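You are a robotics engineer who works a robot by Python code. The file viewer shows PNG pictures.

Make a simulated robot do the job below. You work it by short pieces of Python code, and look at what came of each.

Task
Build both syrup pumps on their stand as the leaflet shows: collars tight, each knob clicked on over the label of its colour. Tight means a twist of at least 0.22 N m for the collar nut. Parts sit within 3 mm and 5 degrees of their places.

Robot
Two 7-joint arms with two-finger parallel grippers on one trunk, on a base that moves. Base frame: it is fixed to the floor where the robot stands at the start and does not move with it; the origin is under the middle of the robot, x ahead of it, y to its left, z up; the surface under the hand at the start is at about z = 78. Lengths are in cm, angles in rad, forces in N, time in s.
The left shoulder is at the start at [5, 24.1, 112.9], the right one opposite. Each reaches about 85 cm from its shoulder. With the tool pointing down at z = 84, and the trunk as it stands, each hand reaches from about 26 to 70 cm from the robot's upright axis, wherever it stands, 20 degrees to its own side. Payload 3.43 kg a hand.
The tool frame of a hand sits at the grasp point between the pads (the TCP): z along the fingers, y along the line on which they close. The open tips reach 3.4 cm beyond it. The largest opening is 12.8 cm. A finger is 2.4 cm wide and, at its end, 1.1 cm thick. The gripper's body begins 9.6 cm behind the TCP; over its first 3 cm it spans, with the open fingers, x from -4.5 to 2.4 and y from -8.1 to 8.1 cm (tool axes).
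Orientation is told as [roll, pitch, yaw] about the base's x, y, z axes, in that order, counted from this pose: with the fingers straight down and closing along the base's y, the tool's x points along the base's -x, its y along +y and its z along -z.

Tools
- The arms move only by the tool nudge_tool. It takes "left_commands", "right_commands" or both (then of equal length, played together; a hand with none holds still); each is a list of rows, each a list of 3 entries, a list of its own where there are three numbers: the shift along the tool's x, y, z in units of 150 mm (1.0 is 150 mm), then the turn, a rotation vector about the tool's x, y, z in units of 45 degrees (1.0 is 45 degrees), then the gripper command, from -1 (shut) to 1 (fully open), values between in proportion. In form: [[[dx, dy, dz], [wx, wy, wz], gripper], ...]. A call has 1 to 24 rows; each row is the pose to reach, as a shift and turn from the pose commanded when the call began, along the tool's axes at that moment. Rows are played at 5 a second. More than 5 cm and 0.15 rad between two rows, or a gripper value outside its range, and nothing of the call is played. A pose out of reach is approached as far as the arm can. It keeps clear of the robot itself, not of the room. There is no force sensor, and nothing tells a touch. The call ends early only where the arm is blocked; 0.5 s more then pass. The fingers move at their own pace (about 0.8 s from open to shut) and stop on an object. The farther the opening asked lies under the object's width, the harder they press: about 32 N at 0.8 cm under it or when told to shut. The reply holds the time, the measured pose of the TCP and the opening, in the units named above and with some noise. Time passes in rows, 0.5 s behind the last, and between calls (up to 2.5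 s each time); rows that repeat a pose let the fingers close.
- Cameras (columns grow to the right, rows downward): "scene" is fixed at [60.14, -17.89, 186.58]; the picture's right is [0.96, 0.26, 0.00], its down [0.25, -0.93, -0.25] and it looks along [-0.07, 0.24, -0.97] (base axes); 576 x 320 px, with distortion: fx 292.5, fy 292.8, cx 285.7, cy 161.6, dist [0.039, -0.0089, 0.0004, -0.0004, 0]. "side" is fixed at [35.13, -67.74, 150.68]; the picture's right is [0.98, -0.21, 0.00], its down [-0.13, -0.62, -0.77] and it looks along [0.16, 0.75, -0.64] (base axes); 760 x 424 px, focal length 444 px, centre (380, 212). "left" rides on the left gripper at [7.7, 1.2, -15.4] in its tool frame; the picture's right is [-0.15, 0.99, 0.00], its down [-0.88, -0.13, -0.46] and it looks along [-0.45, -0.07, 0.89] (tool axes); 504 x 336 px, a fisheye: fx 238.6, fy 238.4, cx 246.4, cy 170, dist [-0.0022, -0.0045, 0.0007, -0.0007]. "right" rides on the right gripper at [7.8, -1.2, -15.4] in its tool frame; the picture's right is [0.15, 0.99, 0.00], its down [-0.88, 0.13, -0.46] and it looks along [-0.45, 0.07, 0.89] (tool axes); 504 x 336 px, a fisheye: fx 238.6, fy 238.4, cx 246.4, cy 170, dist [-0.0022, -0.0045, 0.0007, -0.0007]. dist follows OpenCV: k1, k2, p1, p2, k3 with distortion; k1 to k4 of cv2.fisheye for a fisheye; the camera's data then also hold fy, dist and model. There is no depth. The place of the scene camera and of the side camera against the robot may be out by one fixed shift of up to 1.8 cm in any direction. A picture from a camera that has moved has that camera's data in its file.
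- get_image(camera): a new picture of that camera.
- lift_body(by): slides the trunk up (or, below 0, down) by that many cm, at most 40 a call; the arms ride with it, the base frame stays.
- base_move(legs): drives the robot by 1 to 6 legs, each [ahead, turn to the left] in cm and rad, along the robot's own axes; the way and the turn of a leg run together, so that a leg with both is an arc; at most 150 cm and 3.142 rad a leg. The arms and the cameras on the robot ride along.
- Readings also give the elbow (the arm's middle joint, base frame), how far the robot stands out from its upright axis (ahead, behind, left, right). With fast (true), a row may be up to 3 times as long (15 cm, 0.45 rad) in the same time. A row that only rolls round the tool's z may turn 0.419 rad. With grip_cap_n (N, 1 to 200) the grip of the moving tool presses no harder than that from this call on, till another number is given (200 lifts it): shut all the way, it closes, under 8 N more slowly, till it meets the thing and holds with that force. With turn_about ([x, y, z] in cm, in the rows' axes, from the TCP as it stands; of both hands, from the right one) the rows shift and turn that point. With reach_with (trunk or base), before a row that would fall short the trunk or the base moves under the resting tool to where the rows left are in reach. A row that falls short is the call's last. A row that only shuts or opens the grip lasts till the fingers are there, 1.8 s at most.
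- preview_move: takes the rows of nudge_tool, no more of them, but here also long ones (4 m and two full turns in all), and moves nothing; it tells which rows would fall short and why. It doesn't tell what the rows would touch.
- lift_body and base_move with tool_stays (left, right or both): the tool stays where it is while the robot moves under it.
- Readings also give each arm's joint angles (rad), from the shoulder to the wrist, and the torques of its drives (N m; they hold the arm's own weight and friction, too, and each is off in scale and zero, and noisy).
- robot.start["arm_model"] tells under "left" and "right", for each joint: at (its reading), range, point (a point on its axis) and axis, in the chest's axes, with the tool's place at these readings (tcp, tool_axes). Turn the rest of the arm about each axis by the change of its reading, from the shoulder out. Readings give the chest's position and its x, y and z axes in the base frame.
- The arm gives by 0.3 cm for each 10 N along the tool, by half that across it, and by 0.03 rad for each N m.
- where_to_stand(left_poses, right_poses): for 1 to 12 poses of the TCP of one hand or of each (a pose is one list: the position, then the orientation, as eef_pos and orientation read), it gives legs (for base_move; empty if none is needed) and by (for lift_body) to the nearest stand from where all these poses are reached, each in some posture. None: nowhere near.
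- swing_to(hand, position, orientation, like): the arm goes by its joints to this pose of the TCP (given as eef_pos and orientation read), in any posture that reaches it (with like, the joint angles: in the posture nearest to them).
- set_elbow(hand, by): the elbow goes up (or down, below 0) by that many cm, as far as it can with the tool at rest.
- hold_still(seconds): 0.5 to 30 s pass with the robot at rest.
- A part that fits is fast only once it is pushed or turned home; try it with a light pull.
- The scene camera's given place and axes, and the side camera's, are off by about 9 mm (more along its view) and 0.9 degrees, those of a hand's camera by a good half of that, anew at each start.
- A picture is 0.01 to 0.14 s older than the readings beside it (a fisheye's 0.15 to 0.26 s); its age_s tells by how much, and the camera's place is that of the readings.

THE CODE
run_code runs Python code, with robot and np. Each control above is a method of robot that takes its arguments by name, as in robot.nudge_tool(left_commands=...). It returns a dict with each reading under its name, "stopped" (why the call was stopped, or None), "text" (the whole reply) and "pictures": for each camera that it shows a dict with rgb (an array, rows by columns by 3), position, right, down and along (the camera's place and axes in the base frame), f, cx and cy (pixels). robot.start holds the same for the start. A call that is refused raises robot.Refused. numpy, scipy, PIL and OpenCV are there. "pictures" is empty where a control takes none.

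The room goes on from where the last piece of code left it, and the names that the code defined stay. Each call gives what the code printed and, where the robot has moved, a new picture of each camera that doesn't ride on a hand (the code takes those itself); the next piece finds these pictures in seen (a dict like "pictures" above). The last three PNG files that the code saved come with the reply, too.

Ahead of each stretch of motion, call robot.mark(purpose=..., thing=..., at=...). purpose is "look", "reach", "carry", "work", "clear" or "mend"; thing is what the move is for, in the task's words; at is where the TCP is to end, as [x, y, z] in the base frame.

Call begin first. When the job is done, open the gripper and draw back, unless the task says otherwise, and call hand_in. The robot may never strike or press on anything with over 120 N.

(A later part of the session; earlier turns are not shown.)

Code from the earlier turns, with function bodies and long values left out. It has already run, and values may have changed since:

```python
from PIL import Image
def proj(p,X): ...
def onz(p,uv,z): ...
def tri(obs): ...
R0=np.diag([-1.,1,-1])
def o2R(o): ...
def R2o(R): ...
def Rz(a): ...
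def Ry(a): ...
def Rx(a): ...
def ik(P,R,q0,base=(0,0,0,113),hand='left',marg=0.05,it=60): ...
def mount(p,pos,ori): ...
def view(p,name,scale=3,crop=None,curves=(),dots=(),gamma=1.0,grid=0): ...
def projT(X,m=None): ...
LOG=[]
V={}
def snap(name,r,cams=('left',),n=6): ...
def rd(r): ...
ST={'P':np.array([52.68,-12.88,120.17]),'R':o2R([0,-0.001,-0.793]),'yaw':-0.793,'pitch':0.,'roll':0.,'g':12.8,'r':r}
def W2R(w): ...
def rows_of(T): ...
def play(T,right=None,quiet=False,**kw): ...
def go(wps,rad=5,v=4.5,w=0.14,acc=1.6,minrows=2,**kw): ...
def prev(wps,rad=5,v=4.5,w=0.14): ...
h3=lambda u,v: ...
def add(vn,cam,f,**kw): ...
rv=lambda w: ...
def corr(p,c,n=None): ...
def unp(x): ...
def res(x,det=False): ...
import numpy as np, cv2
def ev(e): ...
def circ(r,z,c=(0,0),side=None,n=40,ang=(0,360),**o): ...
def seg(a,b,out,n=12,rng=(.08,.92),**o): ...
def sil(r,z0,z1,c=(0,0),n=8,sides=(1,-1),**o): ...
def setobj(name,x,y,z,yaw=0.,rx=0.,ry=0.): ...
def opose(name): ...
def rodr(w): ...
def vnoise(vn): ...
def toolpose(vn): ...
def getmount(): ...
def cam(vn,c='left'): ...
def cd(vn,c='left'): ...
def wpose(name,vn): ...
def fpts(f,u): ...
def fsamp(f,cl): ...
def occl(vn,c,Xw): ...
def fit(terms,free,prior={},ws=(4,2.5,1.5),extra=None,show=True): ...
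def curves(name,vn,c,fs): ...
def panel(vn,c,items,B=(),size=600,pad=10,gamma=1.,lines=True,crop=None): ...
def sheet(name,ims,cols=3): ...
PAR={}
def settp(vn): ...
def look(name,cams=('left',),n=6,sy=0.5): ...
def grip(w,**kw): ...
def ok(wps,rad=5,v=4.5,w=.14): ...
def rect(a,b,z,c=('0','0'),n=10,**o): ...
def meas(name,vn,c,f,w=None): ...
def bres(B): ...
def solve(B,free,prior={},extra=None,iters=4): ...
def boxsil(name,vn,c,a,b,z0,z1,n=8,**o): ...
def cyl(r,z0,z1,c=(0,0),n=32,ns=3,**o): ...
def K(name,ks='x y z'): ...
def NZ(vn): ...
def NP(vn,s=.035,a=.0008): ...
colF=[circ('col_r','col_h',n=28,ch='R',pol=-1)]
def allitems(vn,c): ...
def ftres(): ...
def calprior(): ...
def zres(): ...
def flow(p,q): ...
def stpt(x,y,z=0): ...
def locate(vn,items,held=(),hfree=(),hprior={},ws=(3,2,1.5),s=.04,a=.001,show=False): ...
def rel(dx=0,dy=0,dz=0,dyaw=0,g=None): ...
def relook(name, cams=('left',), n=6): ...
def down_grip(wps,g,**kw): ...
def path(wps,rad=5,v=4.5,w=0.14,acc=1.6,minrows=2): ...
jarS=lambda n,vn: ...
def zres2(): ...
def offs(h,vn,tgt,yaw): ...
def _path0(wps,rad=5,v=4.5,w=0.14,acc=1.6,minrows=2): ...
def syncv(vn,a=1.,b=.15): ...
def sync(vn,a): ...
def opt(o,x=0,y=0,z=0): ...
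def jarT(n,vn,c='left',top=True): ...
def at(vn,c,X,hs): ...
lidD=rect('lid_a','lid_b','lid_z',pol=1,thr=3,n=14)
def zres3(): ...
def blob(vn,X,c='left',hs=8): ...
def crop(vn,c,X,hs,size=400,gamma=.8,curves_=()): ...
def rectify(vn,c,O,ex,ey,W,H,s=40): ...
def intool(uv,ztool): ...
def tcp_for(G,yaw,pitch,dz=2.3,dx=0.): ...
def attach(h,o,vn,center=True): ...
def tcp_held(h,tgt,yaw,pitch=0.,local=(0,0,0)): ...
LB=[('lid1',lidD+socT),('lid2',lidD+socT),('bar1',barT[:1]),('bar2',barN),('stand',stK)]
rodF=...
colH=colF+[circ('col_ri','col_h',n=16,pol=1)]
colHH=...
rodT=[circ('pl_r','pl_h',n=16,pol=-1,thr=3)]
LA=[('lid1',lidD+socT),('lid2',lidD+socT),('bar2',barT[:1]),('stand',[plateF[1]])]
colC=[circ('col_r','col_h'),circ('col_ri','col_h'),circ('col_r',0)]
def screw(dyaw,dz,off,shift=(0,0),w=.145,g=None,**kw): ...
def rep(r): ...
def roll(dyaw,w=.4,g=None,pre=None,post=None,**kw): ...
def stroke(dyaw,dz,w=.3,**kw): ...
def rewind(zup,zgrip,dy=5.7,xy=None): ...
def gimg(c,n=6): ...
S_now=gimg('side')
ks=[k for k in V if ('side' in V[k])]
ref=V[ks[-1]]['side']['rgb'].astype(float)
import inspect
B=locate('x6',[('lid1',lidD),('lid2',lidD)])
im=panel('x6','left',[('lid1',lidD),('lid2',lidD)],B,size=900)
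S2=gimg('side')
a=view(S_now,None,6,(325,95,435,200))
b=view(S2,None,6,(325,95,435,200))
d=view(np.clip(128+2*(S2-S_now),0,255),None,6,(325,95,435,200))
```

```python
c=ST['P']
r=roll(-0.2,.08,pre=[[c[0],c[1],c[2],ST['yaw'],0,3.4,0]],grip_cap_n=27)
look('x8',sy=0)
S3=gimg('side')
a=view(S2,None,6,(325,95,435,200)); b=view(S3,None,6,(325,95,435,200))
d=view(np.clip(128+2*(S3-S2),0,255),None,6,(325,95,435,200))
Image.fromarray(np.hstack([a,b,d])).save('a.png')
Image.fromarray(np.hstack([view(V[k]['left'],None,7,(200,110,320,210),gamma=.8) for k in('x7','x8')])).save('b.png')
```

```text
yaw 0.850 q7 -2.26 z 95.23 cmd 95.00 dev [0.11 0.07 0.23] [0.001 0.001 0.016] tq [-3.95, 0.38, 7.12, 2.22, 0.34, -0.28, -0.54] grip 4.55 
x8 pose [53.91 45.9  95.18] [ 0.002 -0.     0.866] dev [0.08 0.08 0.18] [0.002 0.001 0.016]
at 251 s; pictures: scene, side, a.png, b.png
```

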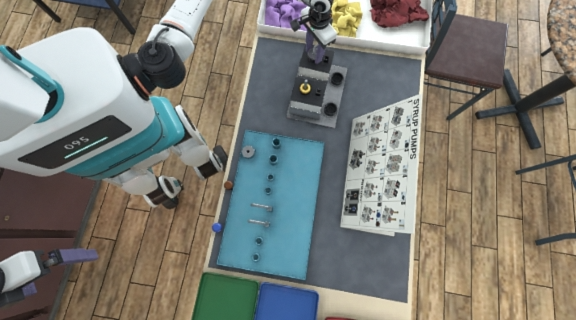

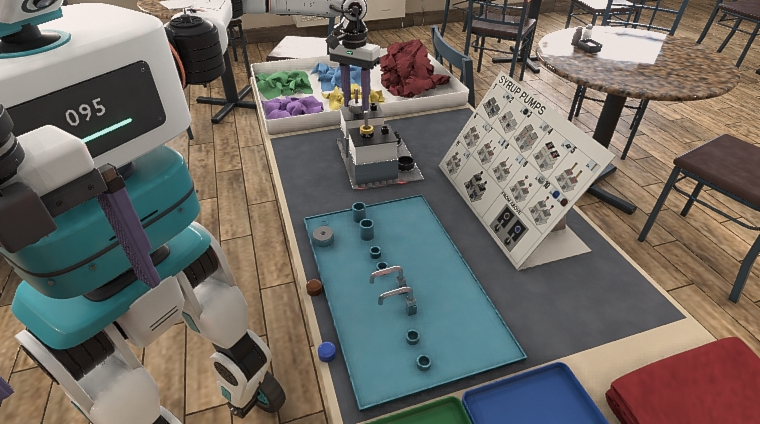

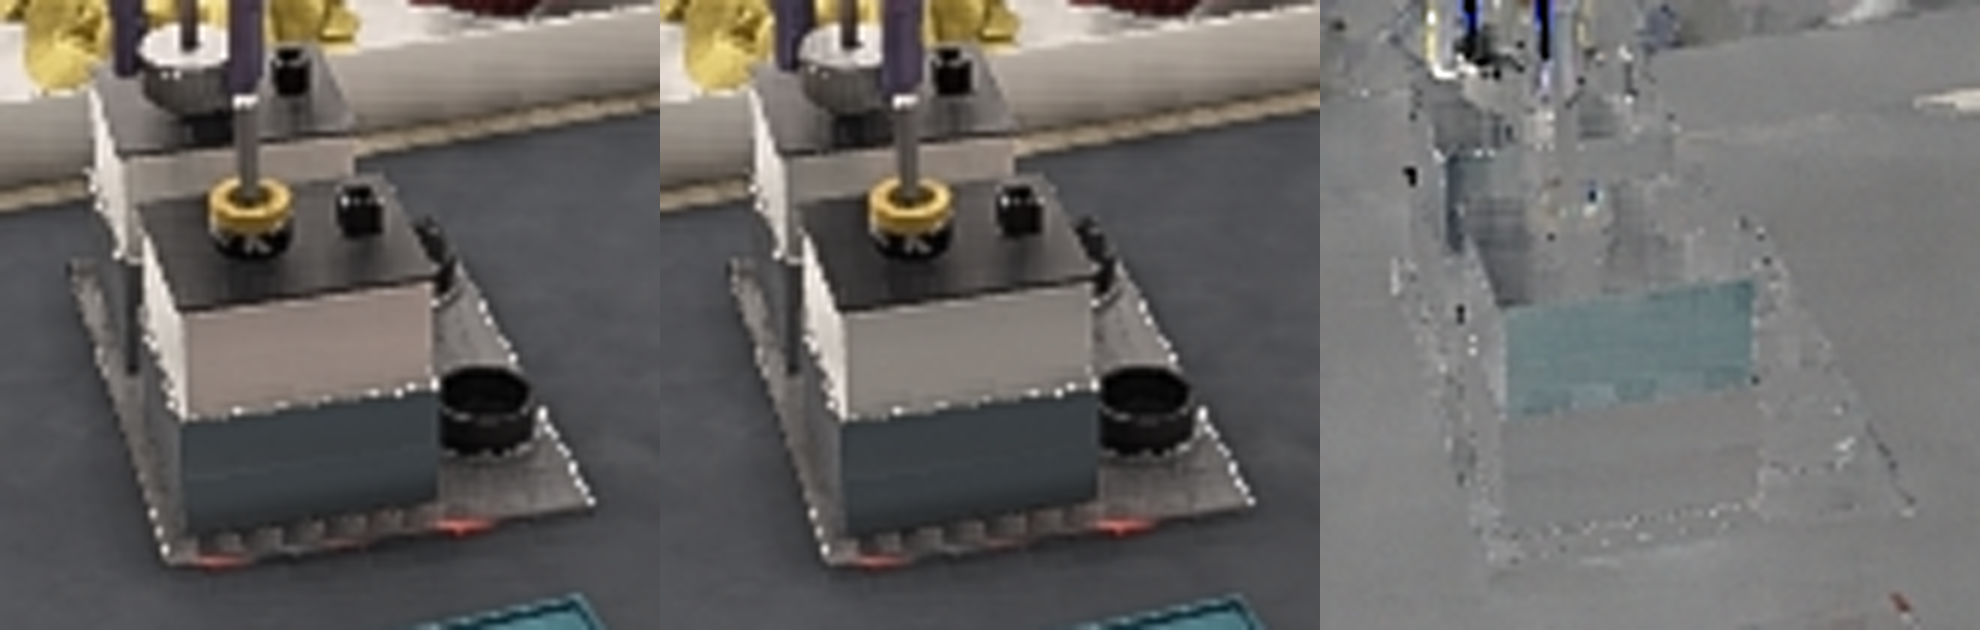

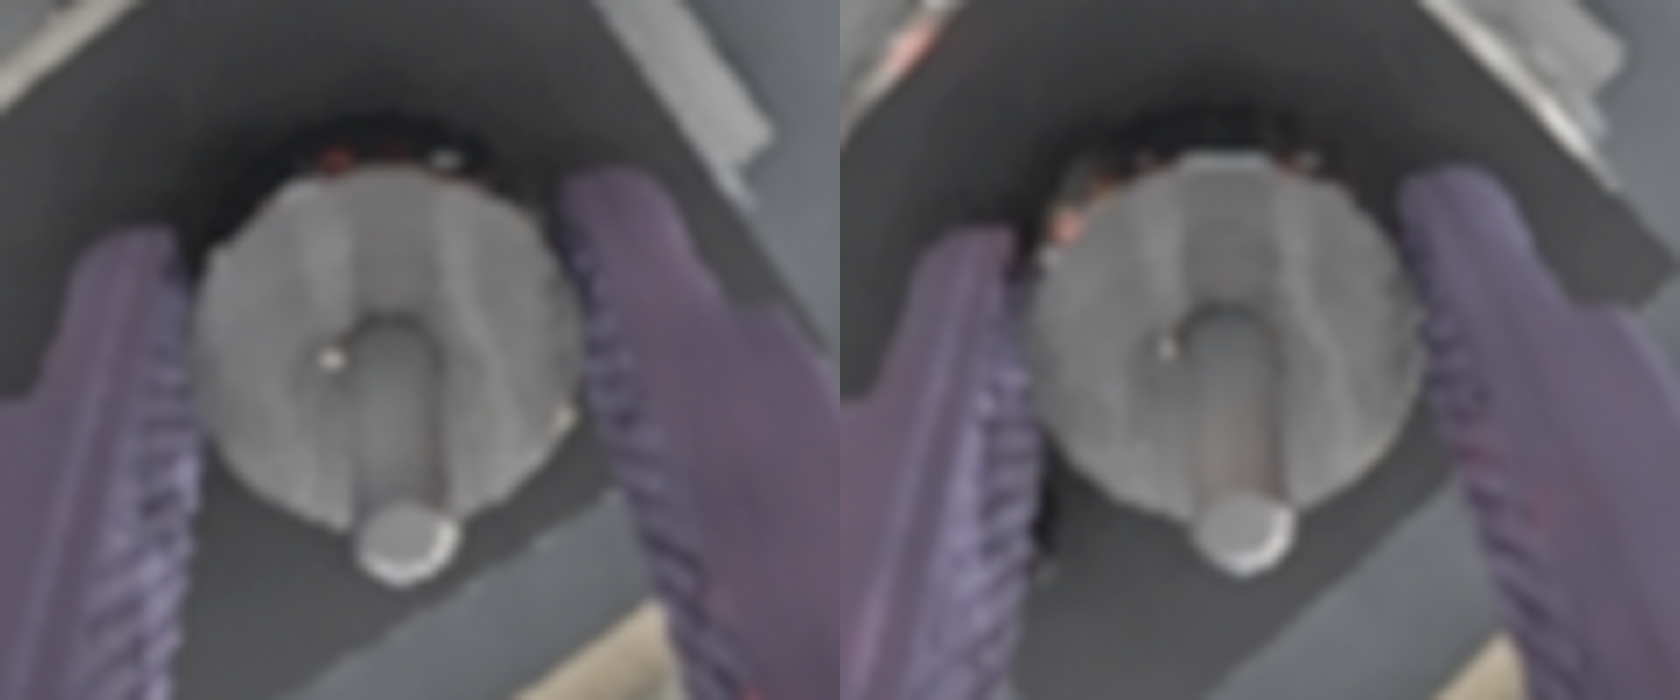

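```python
B=locate('x8',[('lid2',lidD)])
setobj('col1',53.85,45.92,90.95)
B=fit([('col1','x8','left',colHH[:1]+[circ('col_r','col_h',n=24,pol=-1)])],['col1_x','col1_y','col1_z'],show=True)
im=panel('x8','left',[('col1',colC)],B,size=700); Image.fromarray(im).save('a.png')
s=opt('colB'); yw=4.0; sz=s[2]
wpB=[[53.83,45.82,98.5,0.9,0,6.2],[52,42,102.5,1.4],[47.5,30,102.5,2.7],[46,22,100,3.3],[s[0]+5,s[1],91,yw-.4],[s[0]+1.2,s[1],sz+8,yw-.1],[s[0],s[1],sz+6.2,yw]]
print(ok(wpB,3))
print(path(wpB,3).round(2))
```

```text
locate x8 n 48 mad 0.26 noise [-0.005 -0.003 -0.023 -0.     0.001  0.001] {}
n 26 mad 0.19 col1_x=53.929(0.023) col1_y=46.019(0.023) col1_z=91.265(0.056)
27 rows: every row is in reach
True
[[ 53.79  45.75  96.72   0.88   0.     6.2    0.  ]
 [ 53.48  45.09  98.86   0.99   0.     6.2    0.  ]
 [ 52.99  44.06 100.33   1.13   0.     6.2    0.  ]
 [ 52.48  42.97 101.32   1.27   0.     6.2    0.  ]
 [ 51.98  41.81 101.98   1.41   0.     6.2    0.  ]
 [ 51.49  40.6  102.36   1.55   0.     6.2    0.  ]
 [ 51.    39.33 102.5    1.69   0.     6.2    0.  ]
 [ 50.52  38.04 102.5    1.83   0.     6.2    0.  ]
 [ 50.03  36.75 102.5    1.97   0.     6.2    0.  ]
 [ 49.55  35.46 102.5    2.11   0.     6.2    0.  ]
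 [ 49.06  34.17 102.5    2.25   0.     6.2    0.  ]
 [ 48.58  32.88 102.5    2.39   0.     6.2    0.  ]
 [ 48.11  31.55 102.46   2.53   0.     6.2    0.  ]
 [ 47.66  30.1  102.29   2.67   0.     6.2    0.  ]
 [ 47.25  28.5  101.98   2.81   0.     6.2    0.  ]
 [ 46.88  26.71 101.47   2.95   0.     6.2    0.  ]
 [ 46.53  24.84 100.89   3.09   0.     6.2    0.  ]
 [ 46.15  22.72 100.11   3.23   0.     6.2    0.  ]
 [ 45.61  19.39  98.36   3.35   0.     6.2    0.  ]
 [ 45.04  15.62  95.98   3.43   0.     6.2    0.  ]
 [ 44.48  11.85  93.6    3.51   0.     6.2    0.  ]
 [ 43.57   8.47  91.03   3.62   0.     6.2    0.  ]
 [ 41.89   7.73  88.82   3.76   0.     6.2    0.  ]
 [ 40.29   7.73  86.96   3.88   0.     6.2    0.  ]
 [ 39.38   7.73  85.77   3.96   0.     6.2    0.  ]
 [ 38.97   7.73  85.17   3.99   0.     6.2    0.  ]
 [ 38.86   7.73  85.     4.     0.     6.2    0.  ]]
at 251 s; pictures: scene, side, a.png
```

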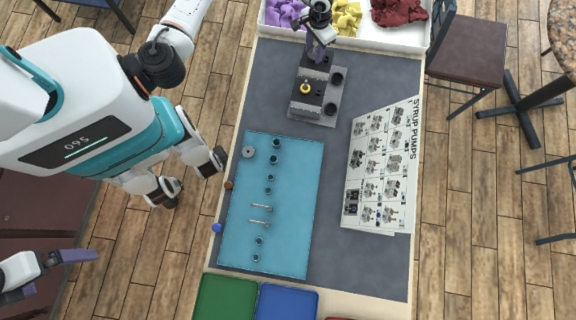

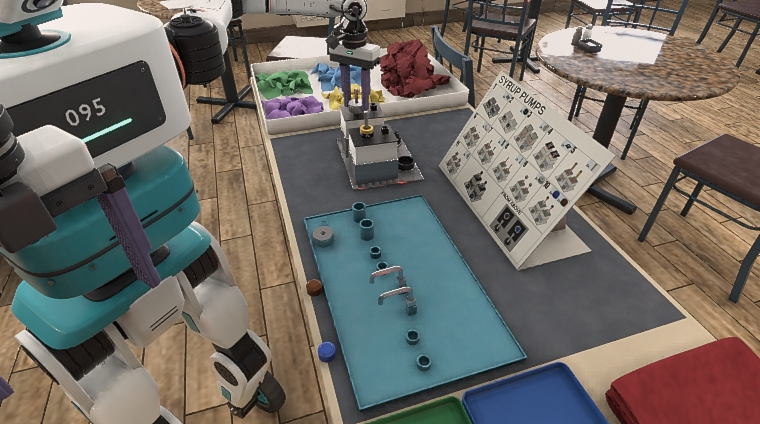

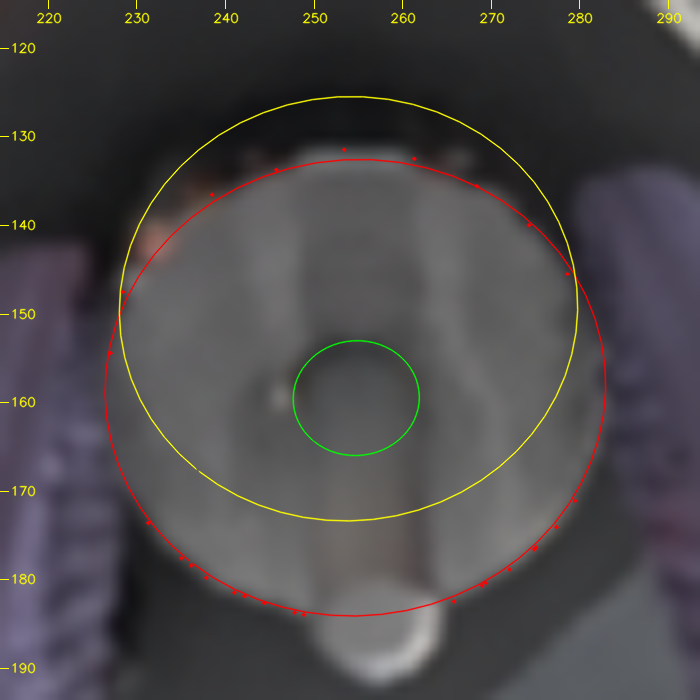

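```python
robot.mark(purpose='clear',thing='collar nut of the far pump',at=[52,42,102.5])
r=grip(6.2,grip_cap_n=15)
robot.mark(purpose='reach',thing='collar nut for the near pump',at=[s[0],s[1],sz+4.2])
r=go(wpB,3)
look('y1',('left','side'))
B=fit([('colB','y1','left',colH)],['colB_x','colB_y'])
Image.fromarray(panel('y1','left',[('colB',colC)],B,size=700,pad=40)).save('a.png')
view(V['y1']['side'],'b.png',8,(325,85,435,160))
```

```text
t 252.4 stopped None pos [53.84, 45.83, 95.32] ori [0.001, -0.003, 0.849] grip 6.17 
 q [1.522, 2.32, -1.669, 1.543, -1.536, 1.438, -2.279] tq [-4.72, 1.59, 6.7, 0.97, -0.04, -0.02, -0.15] elb [24.04, 44.12, 122.63] chest [0.02, -0.04, 121.9] base [0.15, 0.01, -0.796]
rows 14 cmd [ 47.661  30.1   102.295   2.667   0.      6.2     0.   ] dev [ 0.05 -0.03  0.12] [ 0.004 -0.001  0.005]
t 255.6 stopped None pos [47.71, 30.07, 102.41] ori [-0.004, -0.001, 2.672] grip 6.17 
 q [1.333, 2.431, -1.365, 2.175, -1.401, 1.511, 0.08] tq [-3.17, 3.2, 6.0, -0.28, 0.02, 0.0, -0.1] elb [21.17, 43.92, 127.53] chest [0.02, -0.05, 121.85] base [0.15, 0.01, -0.796]
rows 13 cmd [38.859  7.728 85.002  4.     0.     6.2    0.   ] dev [0.02 0.02 0.04] [ 0.007 -0.003 -0.003]
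t 258.7 stopped None pos [38.88, 7.75, 85.04] ori [-0.002, 0.007, -2.286] grip 6.17 
 q [0.967, 1.606, -1.634, 2.496, -2.122, 1.178, 2.653] tq [3.71, 6.1, 3.79, 3.45, -0.01, 0.01, -0.12] elb [43.22, 34.46, 121.16] chest [0.02, -0.04, 121.89] base [0.15, 0.01, -0.796]
y1 pose [38.91  7.72 85.01] [-0.001  0.006 -2.286] dev [ 0.05 -0.01  0.01] [ 0.005 -0.003 -0.003]
n 39 mad 0.44 colB_x=38.902(0.009) colB_y=7.722(0.009)
at 259 s; pictures: scene, side, a.png, b.png
```

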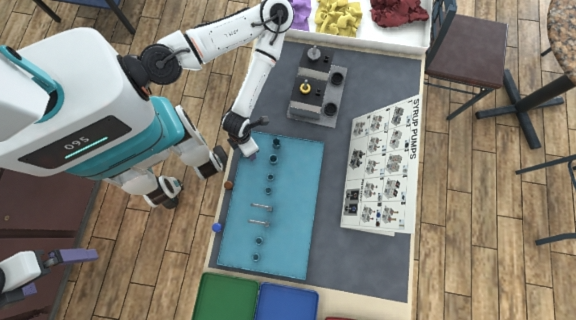

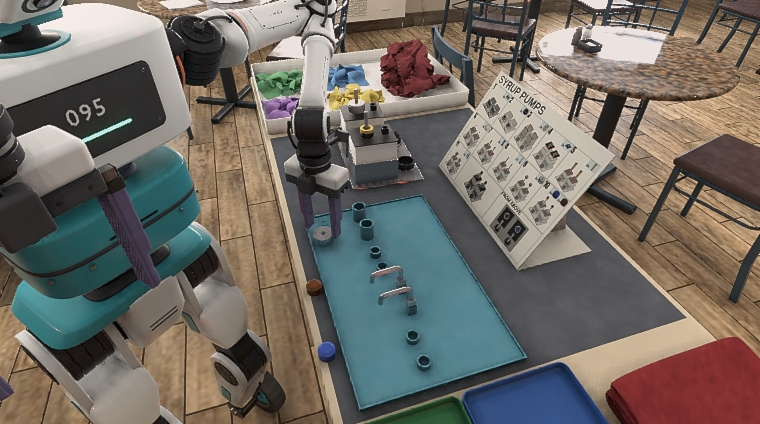

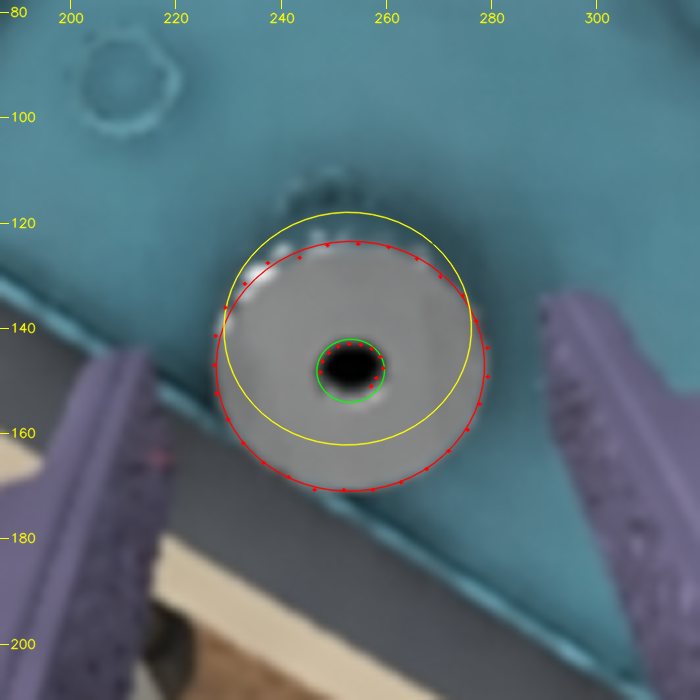

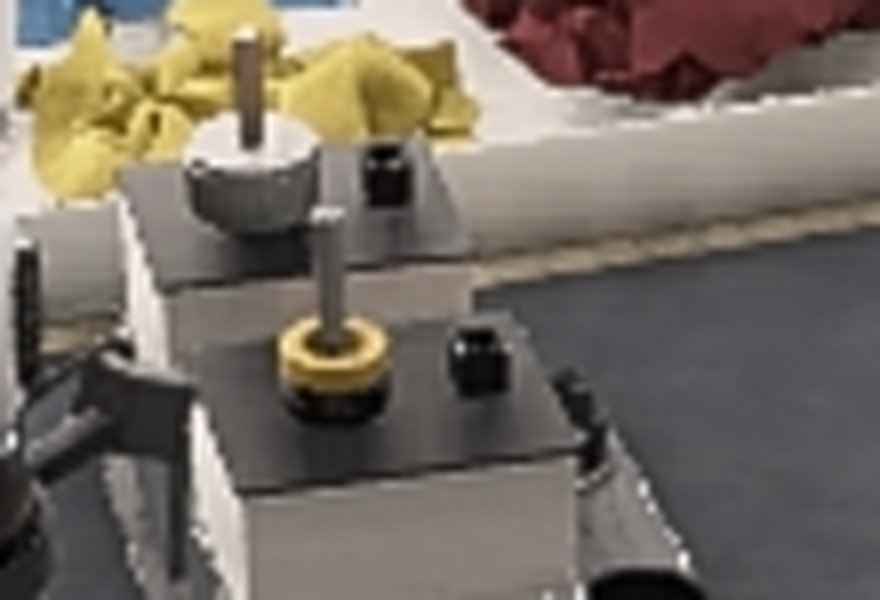

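```python
X=np.array([35.6,14.6,79.2])
ims=[]
for vn in V:
    if 'left' not in V[vn] or 'TP' not in V[vn]: continue
    try:
        p=cd(vn,'left'); uv=proj(p,X)[0]; d=np.linalg.norm(p['position']-X)
        if 30<uv[0]<470 and 15<uv[1]<230 and d<45 and (X-p['position'])@p['along']>0: print(vn,uv.round(0),round(d,1),p['position'].round(0))
    except Exception as e: pass
print({k:round(float(v),3) for k,v in PAR.items() if 'tray' in k.lower() or k.startswith('tr')})
```

```text
e1 [138. 165.] 39.1 [ 48.  -4. 111.]
e2 [131. 171.] 37.3 [ 48.  -5. 109.]
e5 [361. 207.] 44.5 [ 62.  32. 111.]
e6 [362. 209.] 44.2 [ 62.  32. 110.]
f1 [469.  71.] 33.4 [ 62.  14. 100.]
u1 [173. 221.] 38.3 [ 57.   0. 107.]
v1 [146. 228.] 40.4 [ 58.  -5. 107.]
w1 [254. 208.] 25.3 [ 39.  29. 100.]
w2 [252. 218.] 23.9 [39. 29. 98.]
y1 [175. 123.] 23.0 [ 44.  13. 100.]
{'dtray': 0.672}
at 259 s; pictures: none, as the robot has not moved
```

```python
ims=[crop(vn,'left',X,16,480) for vn in ['y1','w1','e2','f1']]+[crop('x4','side',X,10,480)]
sheet('a.png',ims,3)
```

```text
at 259 s; pictures: a.png
```

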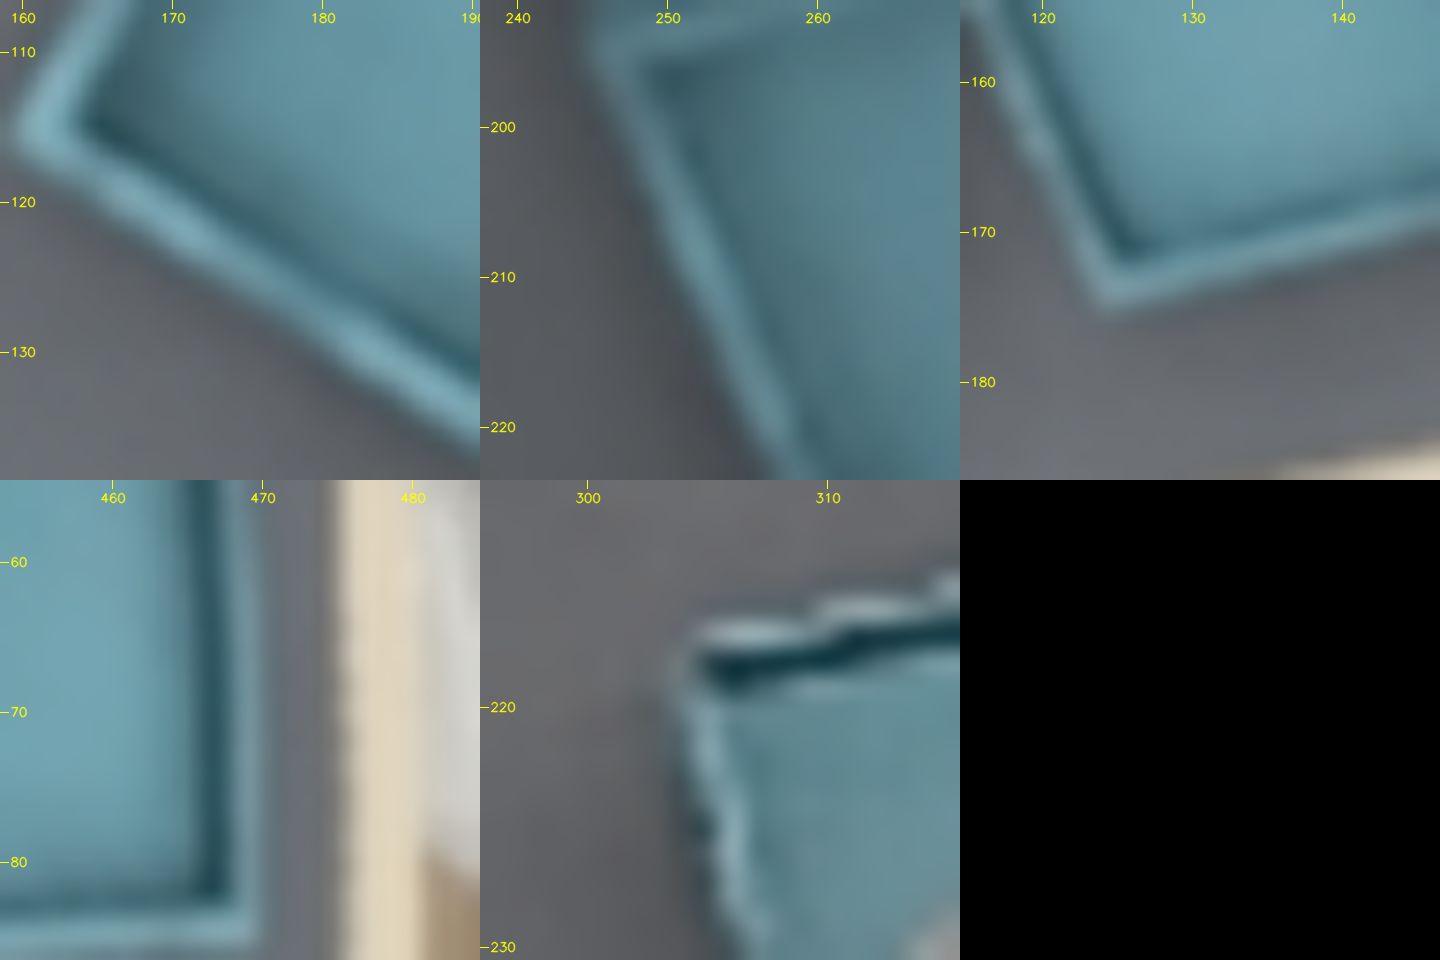

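```python
obs=[(cd('y1'),(161,115)),(cd('w1'),(246.3,194)),(cd('e2'),(124.8,174)),(cd('f1'),(469.2,84.5)),(cd('x4','side'),(304.5,217.3))]
print(tri(obs))
p=cd('y1'); 
for uv in [(161,115),(190,133.5),(245,171)]: print(onz(p,uv,79.6))
```

```text
(array([35.208, 16.249, 78.923]), [array([-0.6, -0. ]), array([0.5, 1. ]), array([-0.8, -0.3]), array([-0.7, -0.4]), array([-0.6,  0.2])])
[35.534 16.102 79.6  ]
[35.849 12.83  79.6  ]
[36.255  6.393 79.6  ]
at 259 s; pictures: none, as the robot has not moved
```

```python
s=opt('colB')
r=down_grip([[s[0],s[1],sz+4.2,yw,0,6.2]],3.4,v=1.5,grip_cap_n=15)
look('y2',('left',))
attach('hcol','colB','y2')
B=fit([('hcol','y2','left',colHH)],['hcol_x','hcol_y'])
Image.fromarray(panel('y2','left',[('hcol',colC)],B,size=700,pad=30)).save('a.png')
t2=opt('lid2','nk_x',0,0); print(t2, opt('lid1','nk_x',0,0))
```

```text
rows 6 cmd [38.902  7.722 83.002  4.     0.     3.4    0.   ] dev [-0.03 -0.03  0.02] [ 0.005 -0.005 -0.003]
t 261.3 stopped None pos [38.87, 7.69, 83.02] ori [0.0, 0.007, -2.286] grip 4.6 
 q [0.925, 1.564, -1.665, 2.454, -2.189, 1.138, 2.681] tq [3.8, 6.01, 3.57, 3.62, -0.03, 0.06, -0.06] elb [43.84, 34.03, 120.47] chest [0.02, -0.04, 121.89] base [0.15, 0.01, -0.796]
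y2 pose [38.92  7.63 83.05] [-0.     0.005 -2.287] dev [ 0.01 -0.09  0.05] [ 0.004 -0.003 -0.003]
attach [-0.04  -0.071 -4.253] [ 0.    -0.005  0.   ]
n 22 mad 0.25 hcol_x=0.079(0.010) hcol_y=0.025(0.011)
[54.121 32.2   89.735] [53.846 45.831 89.753]
at 261 s; pictures: scene, side, a.png
```

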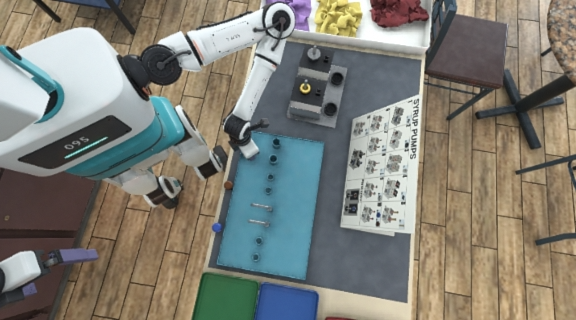

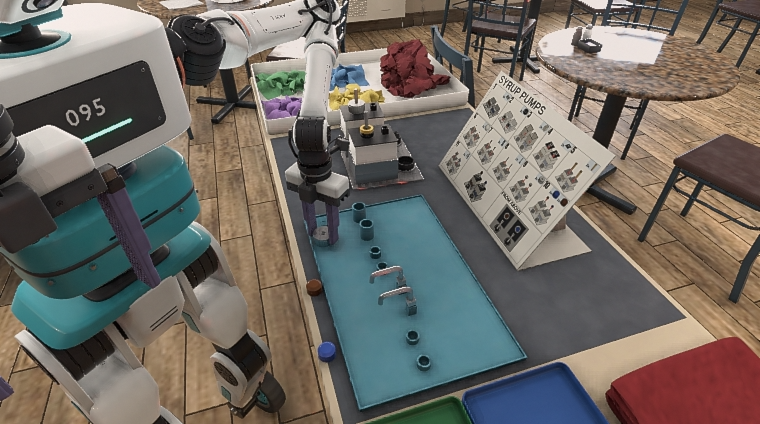

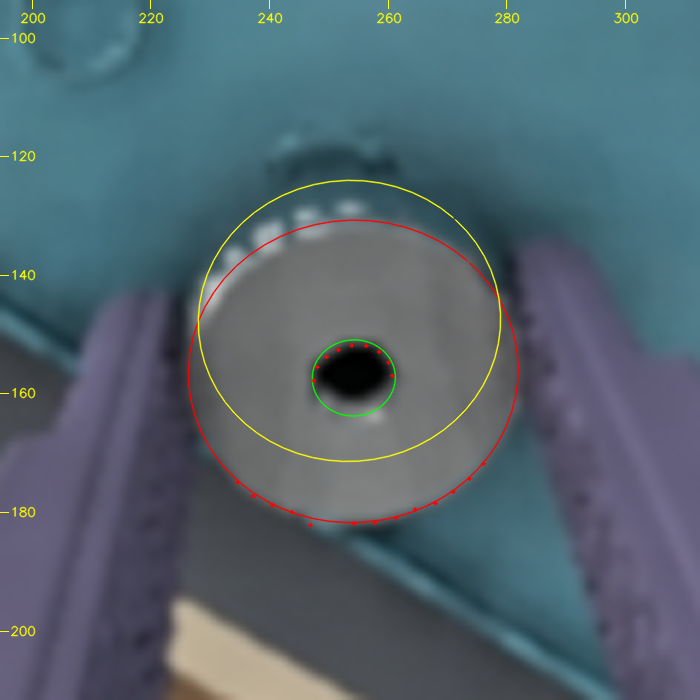

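```python
X=opt('colB',0,0,1)
ims=[]
for vn in V:
    if 'left' not in V[vn] or 'TP' not in V[vn] or vn.startswith('y'): continue
    p=cd(vn,'left'); uv=proj(p,X)[0]; d=np.linalg.norm(p['position']-X)
    if 30<uv[0]<470 and 15<uv[1]<230 and d<40 and (X-p['position'])@p['along']>0:
        print(vn,uv.round(0),round(d,1),p['position'].round(0)); ims.append(crop(vn,'left',X,int(238*5.5/d),480))
ims.append(crop('x4','side',X,18,480))
sheet('a.png',ims[-12:],4)
```

```text
l4 [68. 51.] 39.4 [ 46.  33. 109.]
l5 [67. 50.] 39.5 [ 46.  33. 109.]
e1 [171. 140.] 34.6 [ 48.  -4. 111.]
e2 [164. 145.] 32.7 [ 48.  -5. 109.]
u1 [210. 202.] 33.9 [ 57.   0. 107.]
u2 [206. 219.] 31.2 [ 57.   0. 104.]
v1 [177. 211.] 35.3 [ 58.  -5. 107.]
v2 [172. 224.] 33.0 [ 58.  -5. 104.]
at 261 s; pictures: a.png
```

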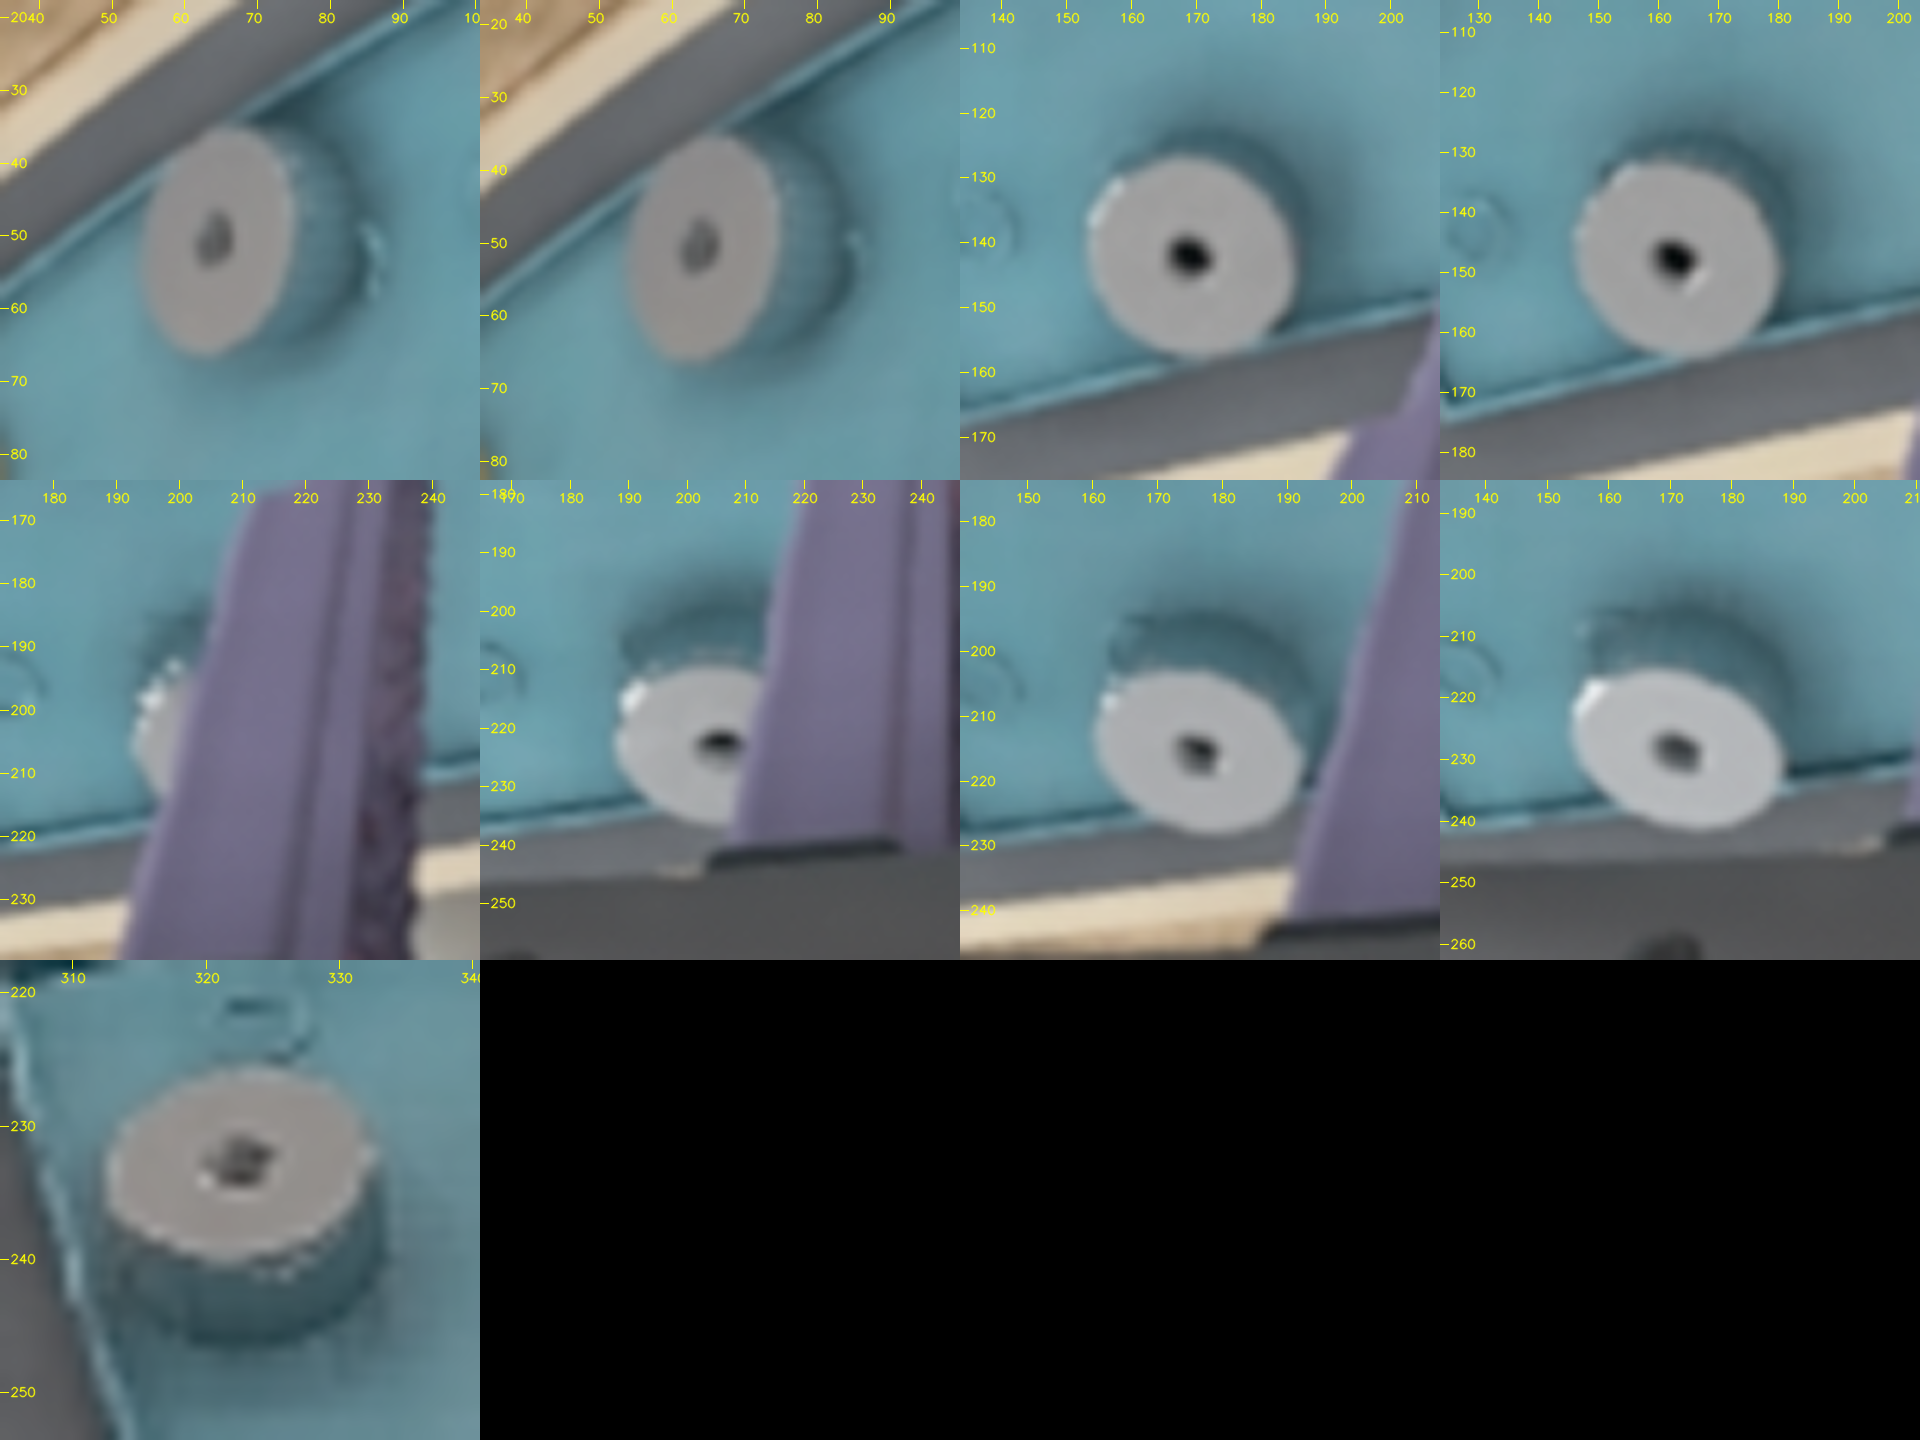

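```python
sv={k:PAR[k] for k in PAR if k.startswith('colB')}
T=[('colB',vn,'left',colF) for vn in ['l4','l5','e1','e2','u2','v1','v2','y1']]+[('colB','x4','side',colF)]
B=fit(T,['colB_x','colB_y','colB_z','colB_rx','colB_ry'])
B=fit(T,['colB_x','colB_y','colB_z','colB_rx','colB_ry','col_r'])
ims=[panel(vn,c,[('colB',colC)],B,size=480,pad=8) for _,vn,c,_f in T]
sheet('a.png',ims,3)
```

```text
n 208 mad 0.32 colB_x=38.947(0.013) colB_y=7.786(0.011) colB_z=78.839(0.010) colB_rx=0.025(0.005) colB_ry=-0.034(0.006)
n 208 mad 0.28 colB_x=38.969(0.014) colB_y=7.786(0.010) colB_z=78.829(0.010) colB_rx=0.027(0.005) colB_ry=-0.050(0.007) col_r=2.290(0.005)
at 261 s; pictures: a.png
```

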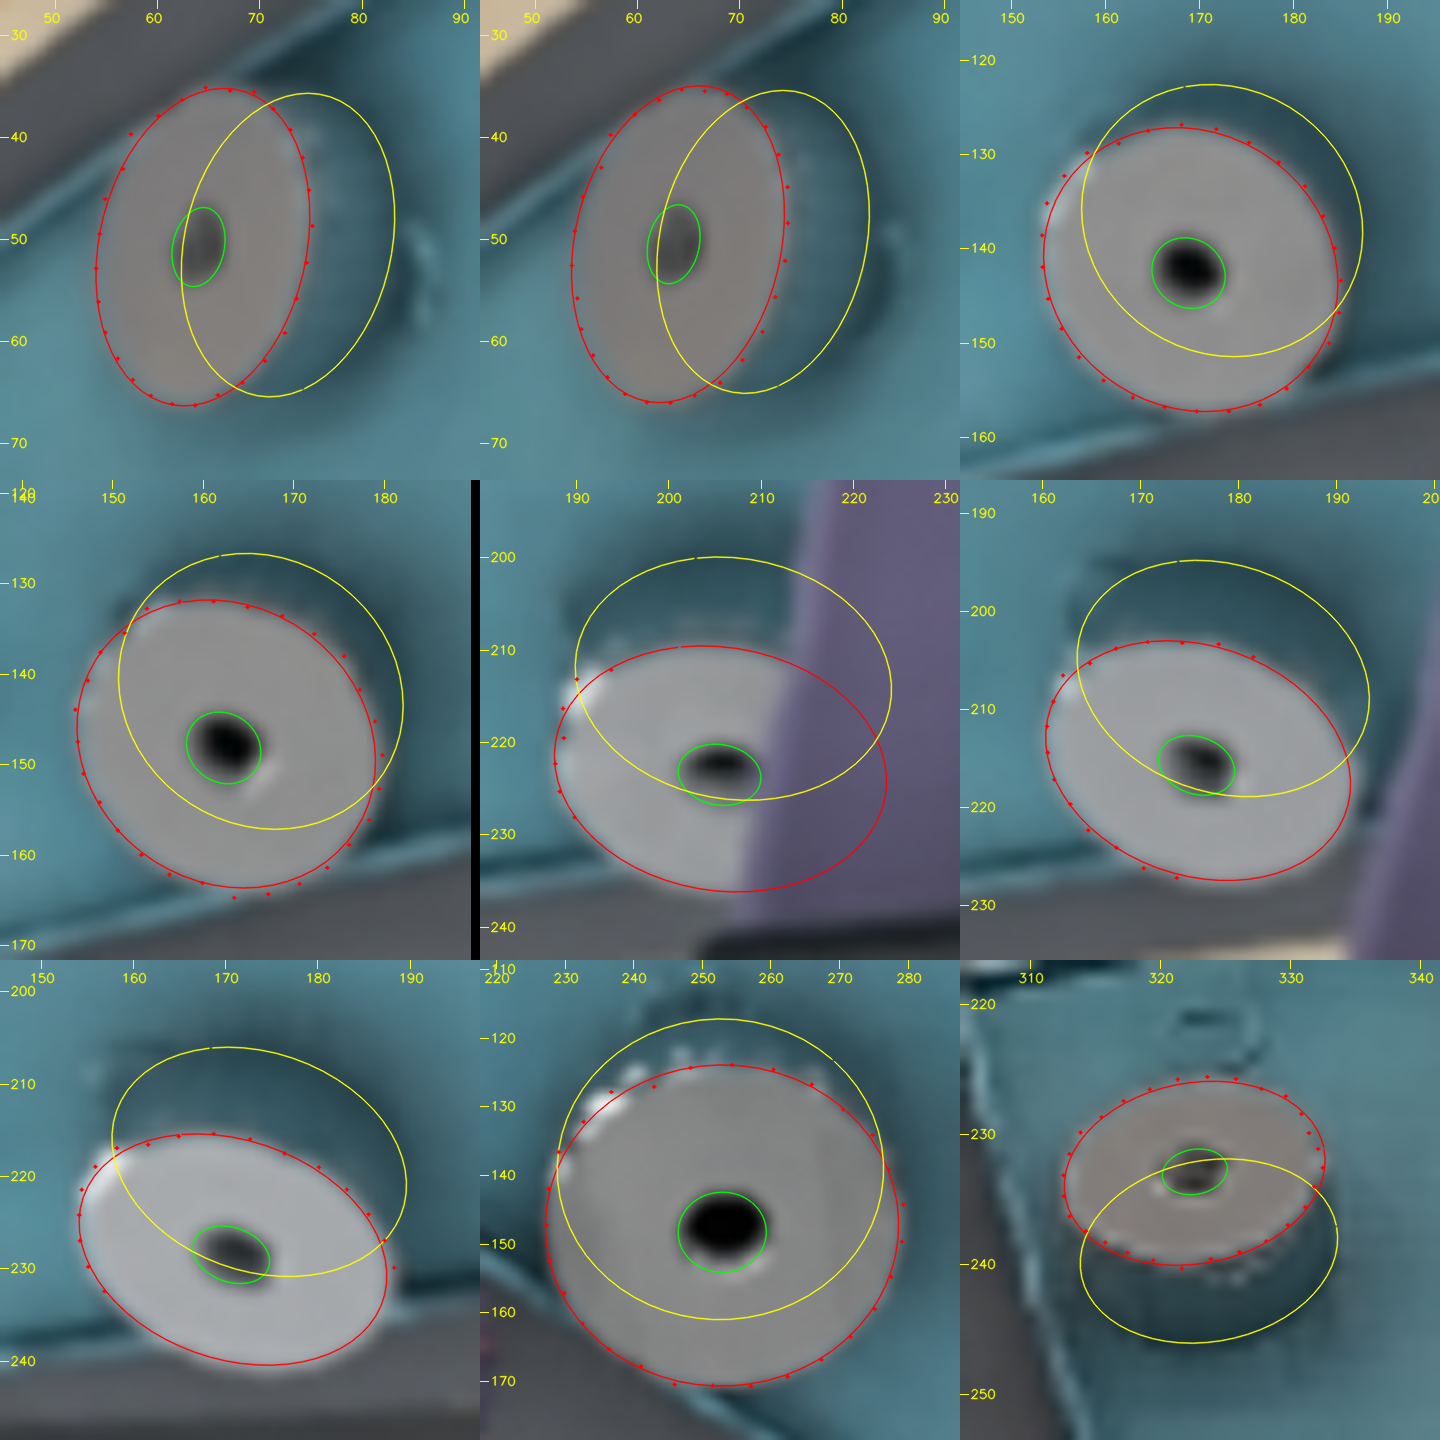

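```python
PAR['col_r']=2.275
B=fit(T,['colB_x','colB_y','colB_z','colB_rx','colB_ry'])
attach('hcol','colB','y2')
B=fit([('hcol','y2','left',colHH)],['hcol_x','hcol_y'])
print({k:round(float(v),3) for k,v in PAR.items() if k.startswith('hcol')})
Ph,Rh=opose('hcol')
for pt in(-.045,0,.045): print(pt,(o2R([0,pt,5.55])@R0@Rh)[:,2].round(4))
print(W2R([0,0,0,5.55,.045,0,0])-o2R([0,.045,5.55]))
print({k:round(float(v),3) for k,v in PAR.items() if k.startswith('pl') or k.startswith('rod')})
print([(np.round(t,2).tolist(),r['left_eef_pos']) for t,r in LOG[-24:-12]])
```

```text
n 208 mad 0.31 colB_x=38.953(0.013) colB_y=7.786(0.010) colB_z=78.836(0.010) colB_rx=0.026(0.005) colB_ry=-0.038(0.006)
attach [-0.122 -0.074 -4.219] [ 0.012  0.04  -0.   ]
n 21 mad 0.23 hcol_x=0.000(0.010) hcol_y=0.024(0.012)
{'hcol_x': 0.0, 'hcol_y': 0.024, 'hcol_z': -4.219, 'hcol_yaw': 2.286, 'hcol_rx': 0.0, 'hcol_ry': 0.04}
-0.045 [-0.004  0.004  1.   ]
0 [ 0.029 -0.026  0.999]
0.045 [ 0.063 -0.057  0.996]
[[0. 0. 0.]
 [0. 0. 0.]
 [0. 0. 0.]]
{'pl_r': 0.464, 'pl_h': 8.312, 'pl_R': 0.87, 'pl_z1': 1.512, 'pl_z0': 0.6, 'plA_x': 49.475, 'plA_y': 0.54, 'plA_z': 78.8, 'plA_yaw': 0.0, 'plA_rx': 0.0, 'plA_ry': 0.0, 'plB_x': 49.933, 'plB_y': -4.431, 'plB_z': 78.8, 'plB_yaw': 0.0, 'plB_rx': 0.0, 'plB_ry': 0.0, 'pl1_x': 53.756, 'pl1_y': 45.837, 'pl1_z': 88.7, 'pl1_yaw': 0.0, 'pl1_rx': 0.0, 'pl1_ry': 0.0, 'pl2_x': 54.095, 'pl2_y': 32.19, 'pl2_z': 88.7, 'pl2_yaw': 0.0, 'pl2_rx': 0.0, 'pl2_ry': 0.0}
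[([54.04, 32.22, 98.18, 3.14, 0.0, 0.0, 0.0], [54.06, 32.24, 98.5]), ([37.24, 21.48, 84.29, 4.6, 0.0, 6.2, 0.0], [37.16, 21.59, 84.24]), ([37.24, 21.48, 82.3, 4.6, 0.0, 3.4, 0.0], [37.32, 21.51, 82.52]), ([53.62, 45.84, 101.87, 5.95, 0.0, 3.4, 0.0], [53.84, 45.78, 101.99]), ([53.52, 45.83, 98.77, 5.95, 0.0, 3.4, 0.0], [53.69, 45.82, 98.87]), ([53.58, 45.79, 96.07, 5.95, 0.0, 3.4, 0.0], [53.69, 45.95, 96.43]), ([53.83, 46.02, 96.02, 4.5, 0.0, 3.4, 0.0], [53.87, 46.04, 96.24]), ([53.99, 45.72, 95.85, 2.4, 0.0, 3.4, 0.0], [54.03, 45.63, 96.11]), ([53.65, 45.73, 95.68, 0.3, 0.0, 3.4, 0.0], [53.8, 45.78, 96.22]), ([53.82, 45.82, 95.75, 6.0, 0.0, 3.4, 0.0], [53.99, 45.8, 95.89]), ([53.82, 45.82, 95.55, 3.15, 0.0, 3.4, 0.0], [53.78, 45.96, 95.79]), ([53.82, 45.82, 95.4, 0.3, 0.0, 3.4, 0.0], [54.02, 45.71, 95.76])]
at 261 s; pictures: none, as the robot has not moved
```

```python
tg=np.array([54.11,32.19,97.5]); yw2=5.55; pt=-0.04
H=tcp_held('hcol',tg,yw2,pt); print(H)
c=ST['P']
wp=[[c[0],c[1],c[2]+2.0,4.0,0],[c[0]+1.5,c[1]+.6,c[2]+4.2,4.0],[44,11,92,4.25,-.01],[49,22,101,4.9,-.03],[H[0]-.6,H[1]-1.6,103.0,5.47,pt],[H[0],H[1],H[2],yw2,pt]]
if ok(wp,2.5):
    print(path(wp,2.5).round(2))
    robot.mark(purpose='carry',thing='collar nut for the near pump',at=[tg[0],tg[1],96.3])
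    r=go(wp,2.5)
    look('y3',('left','side'),sy=0)
    B=locate('y3',[('lid1',lidD),('lid2',lidD)],[('hcol',colHH[:1])],['hcol_x','hcol_y'])
    offs('hcol','y3',tg,yw2)
    Image.fromarray(panel('y3','left',[('lid1',lidD),('lid2',lidD),('hcol',colC),('pl2',rodF)],B,size=1000,pad=10)).save('a.png')
    Image.fromarray(panel('y3','left',[('hcol',colC),('pl2',rodT)],B,size=700,pad=10)).save('b.png')
    Image.fromarray(panel('y3','side',[('hcol',colC),('pl2',rodF)],(),size=700,pad=10)).save('c.png')
```

```text
[ 53.968  32.285 101.716]
16 rows: every row is in reach
[[ 39.03   7.72  84.63   4.     0.     3.4    0.  ]
 [ 40.52   8.43  87.35   4.02  -0.     3.4    0.  ]
 [ 42.55   9.9   90.08   4.15  -0.01   3.4    0.  ]
 [ 44.14  11.58  92.34   4.28  -0.01   3.4    0.  ]
 [ 45.23  13.71  94.21   4.41  -0.01   3.4    0.  ]
 [ 46.23  15.91  96.02   4.54  -0.02   3.4    0.  ]
 [ 47.23  18.12  97.82   4.67  -0.02   3.4    0.  ]
 [ 48.24  20.32  99.62   4.8   -0.03   3.4    0.  ]
 [ 49.24  22.44 100.92   4.93  -0.03   3.4    0.  ]
 [ 50.24  24.46 101.57   5.06  -0.03   3.4    0.  ]
 [ 51.24  26.44 102.02   5.19  -0.04   3.4    0.  ]
 [ 52.23  28.43 102.48   5.32  -0.04   3.4    0.  ]
 [ 53.14  30.3  102.64   5.44  -0.04   3.4    0.  ]
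 [ 53.66  31.5  102.28   5.51  -0.04   3.4    0.  ]
 [ 53.9   32.11 101.85   5.54  -0.04   3.4    0.  ]
 [ 53.97  32.29 101.72   5.55  -0.04   3.4    0.  ]]
rows 16 cmd [ 53.968  32.285 101.716   5.55   -0.04    3.4     0.   ] dev [0.16 0.05 0.1 ] [ 0.002 -0.004 -0.001]
t 265.2 stopped None pos [54.13, 32.34, 101.82] ori [0.004, -0.042, -0.734] grip 4.66 
 q [1.241, 2.313, -1.37, 1.927, -1.368, 1.408, 2.826] tq [-1.9, 5.13, 6.63, 0.0, -0.06, 0.01, -0.09] elb [25.0, 43.57, 128.44] chest [0.03, -0.04, 121.87] base [0.15, 0.01, -0.796]
y3 pose [ 54.03  32.37 101.77] [ 0.004 -0.043 -0.734] dev [0.07 0.09 0.06] [ 0.001 -0.005 -0.001]
locate y3 n 85 mad 0.29 noise [-0.142  0.023 -0.104 -0.001  0.001  0.002] {'hcol_x': 0.017, 'hcol_y': 0.034}
offset [-0.042  0.104 -0.044] rot [-0.005 -0.001  2.288]
at 265 s; pictures: scene, side, a.png, b.png, c.png
```

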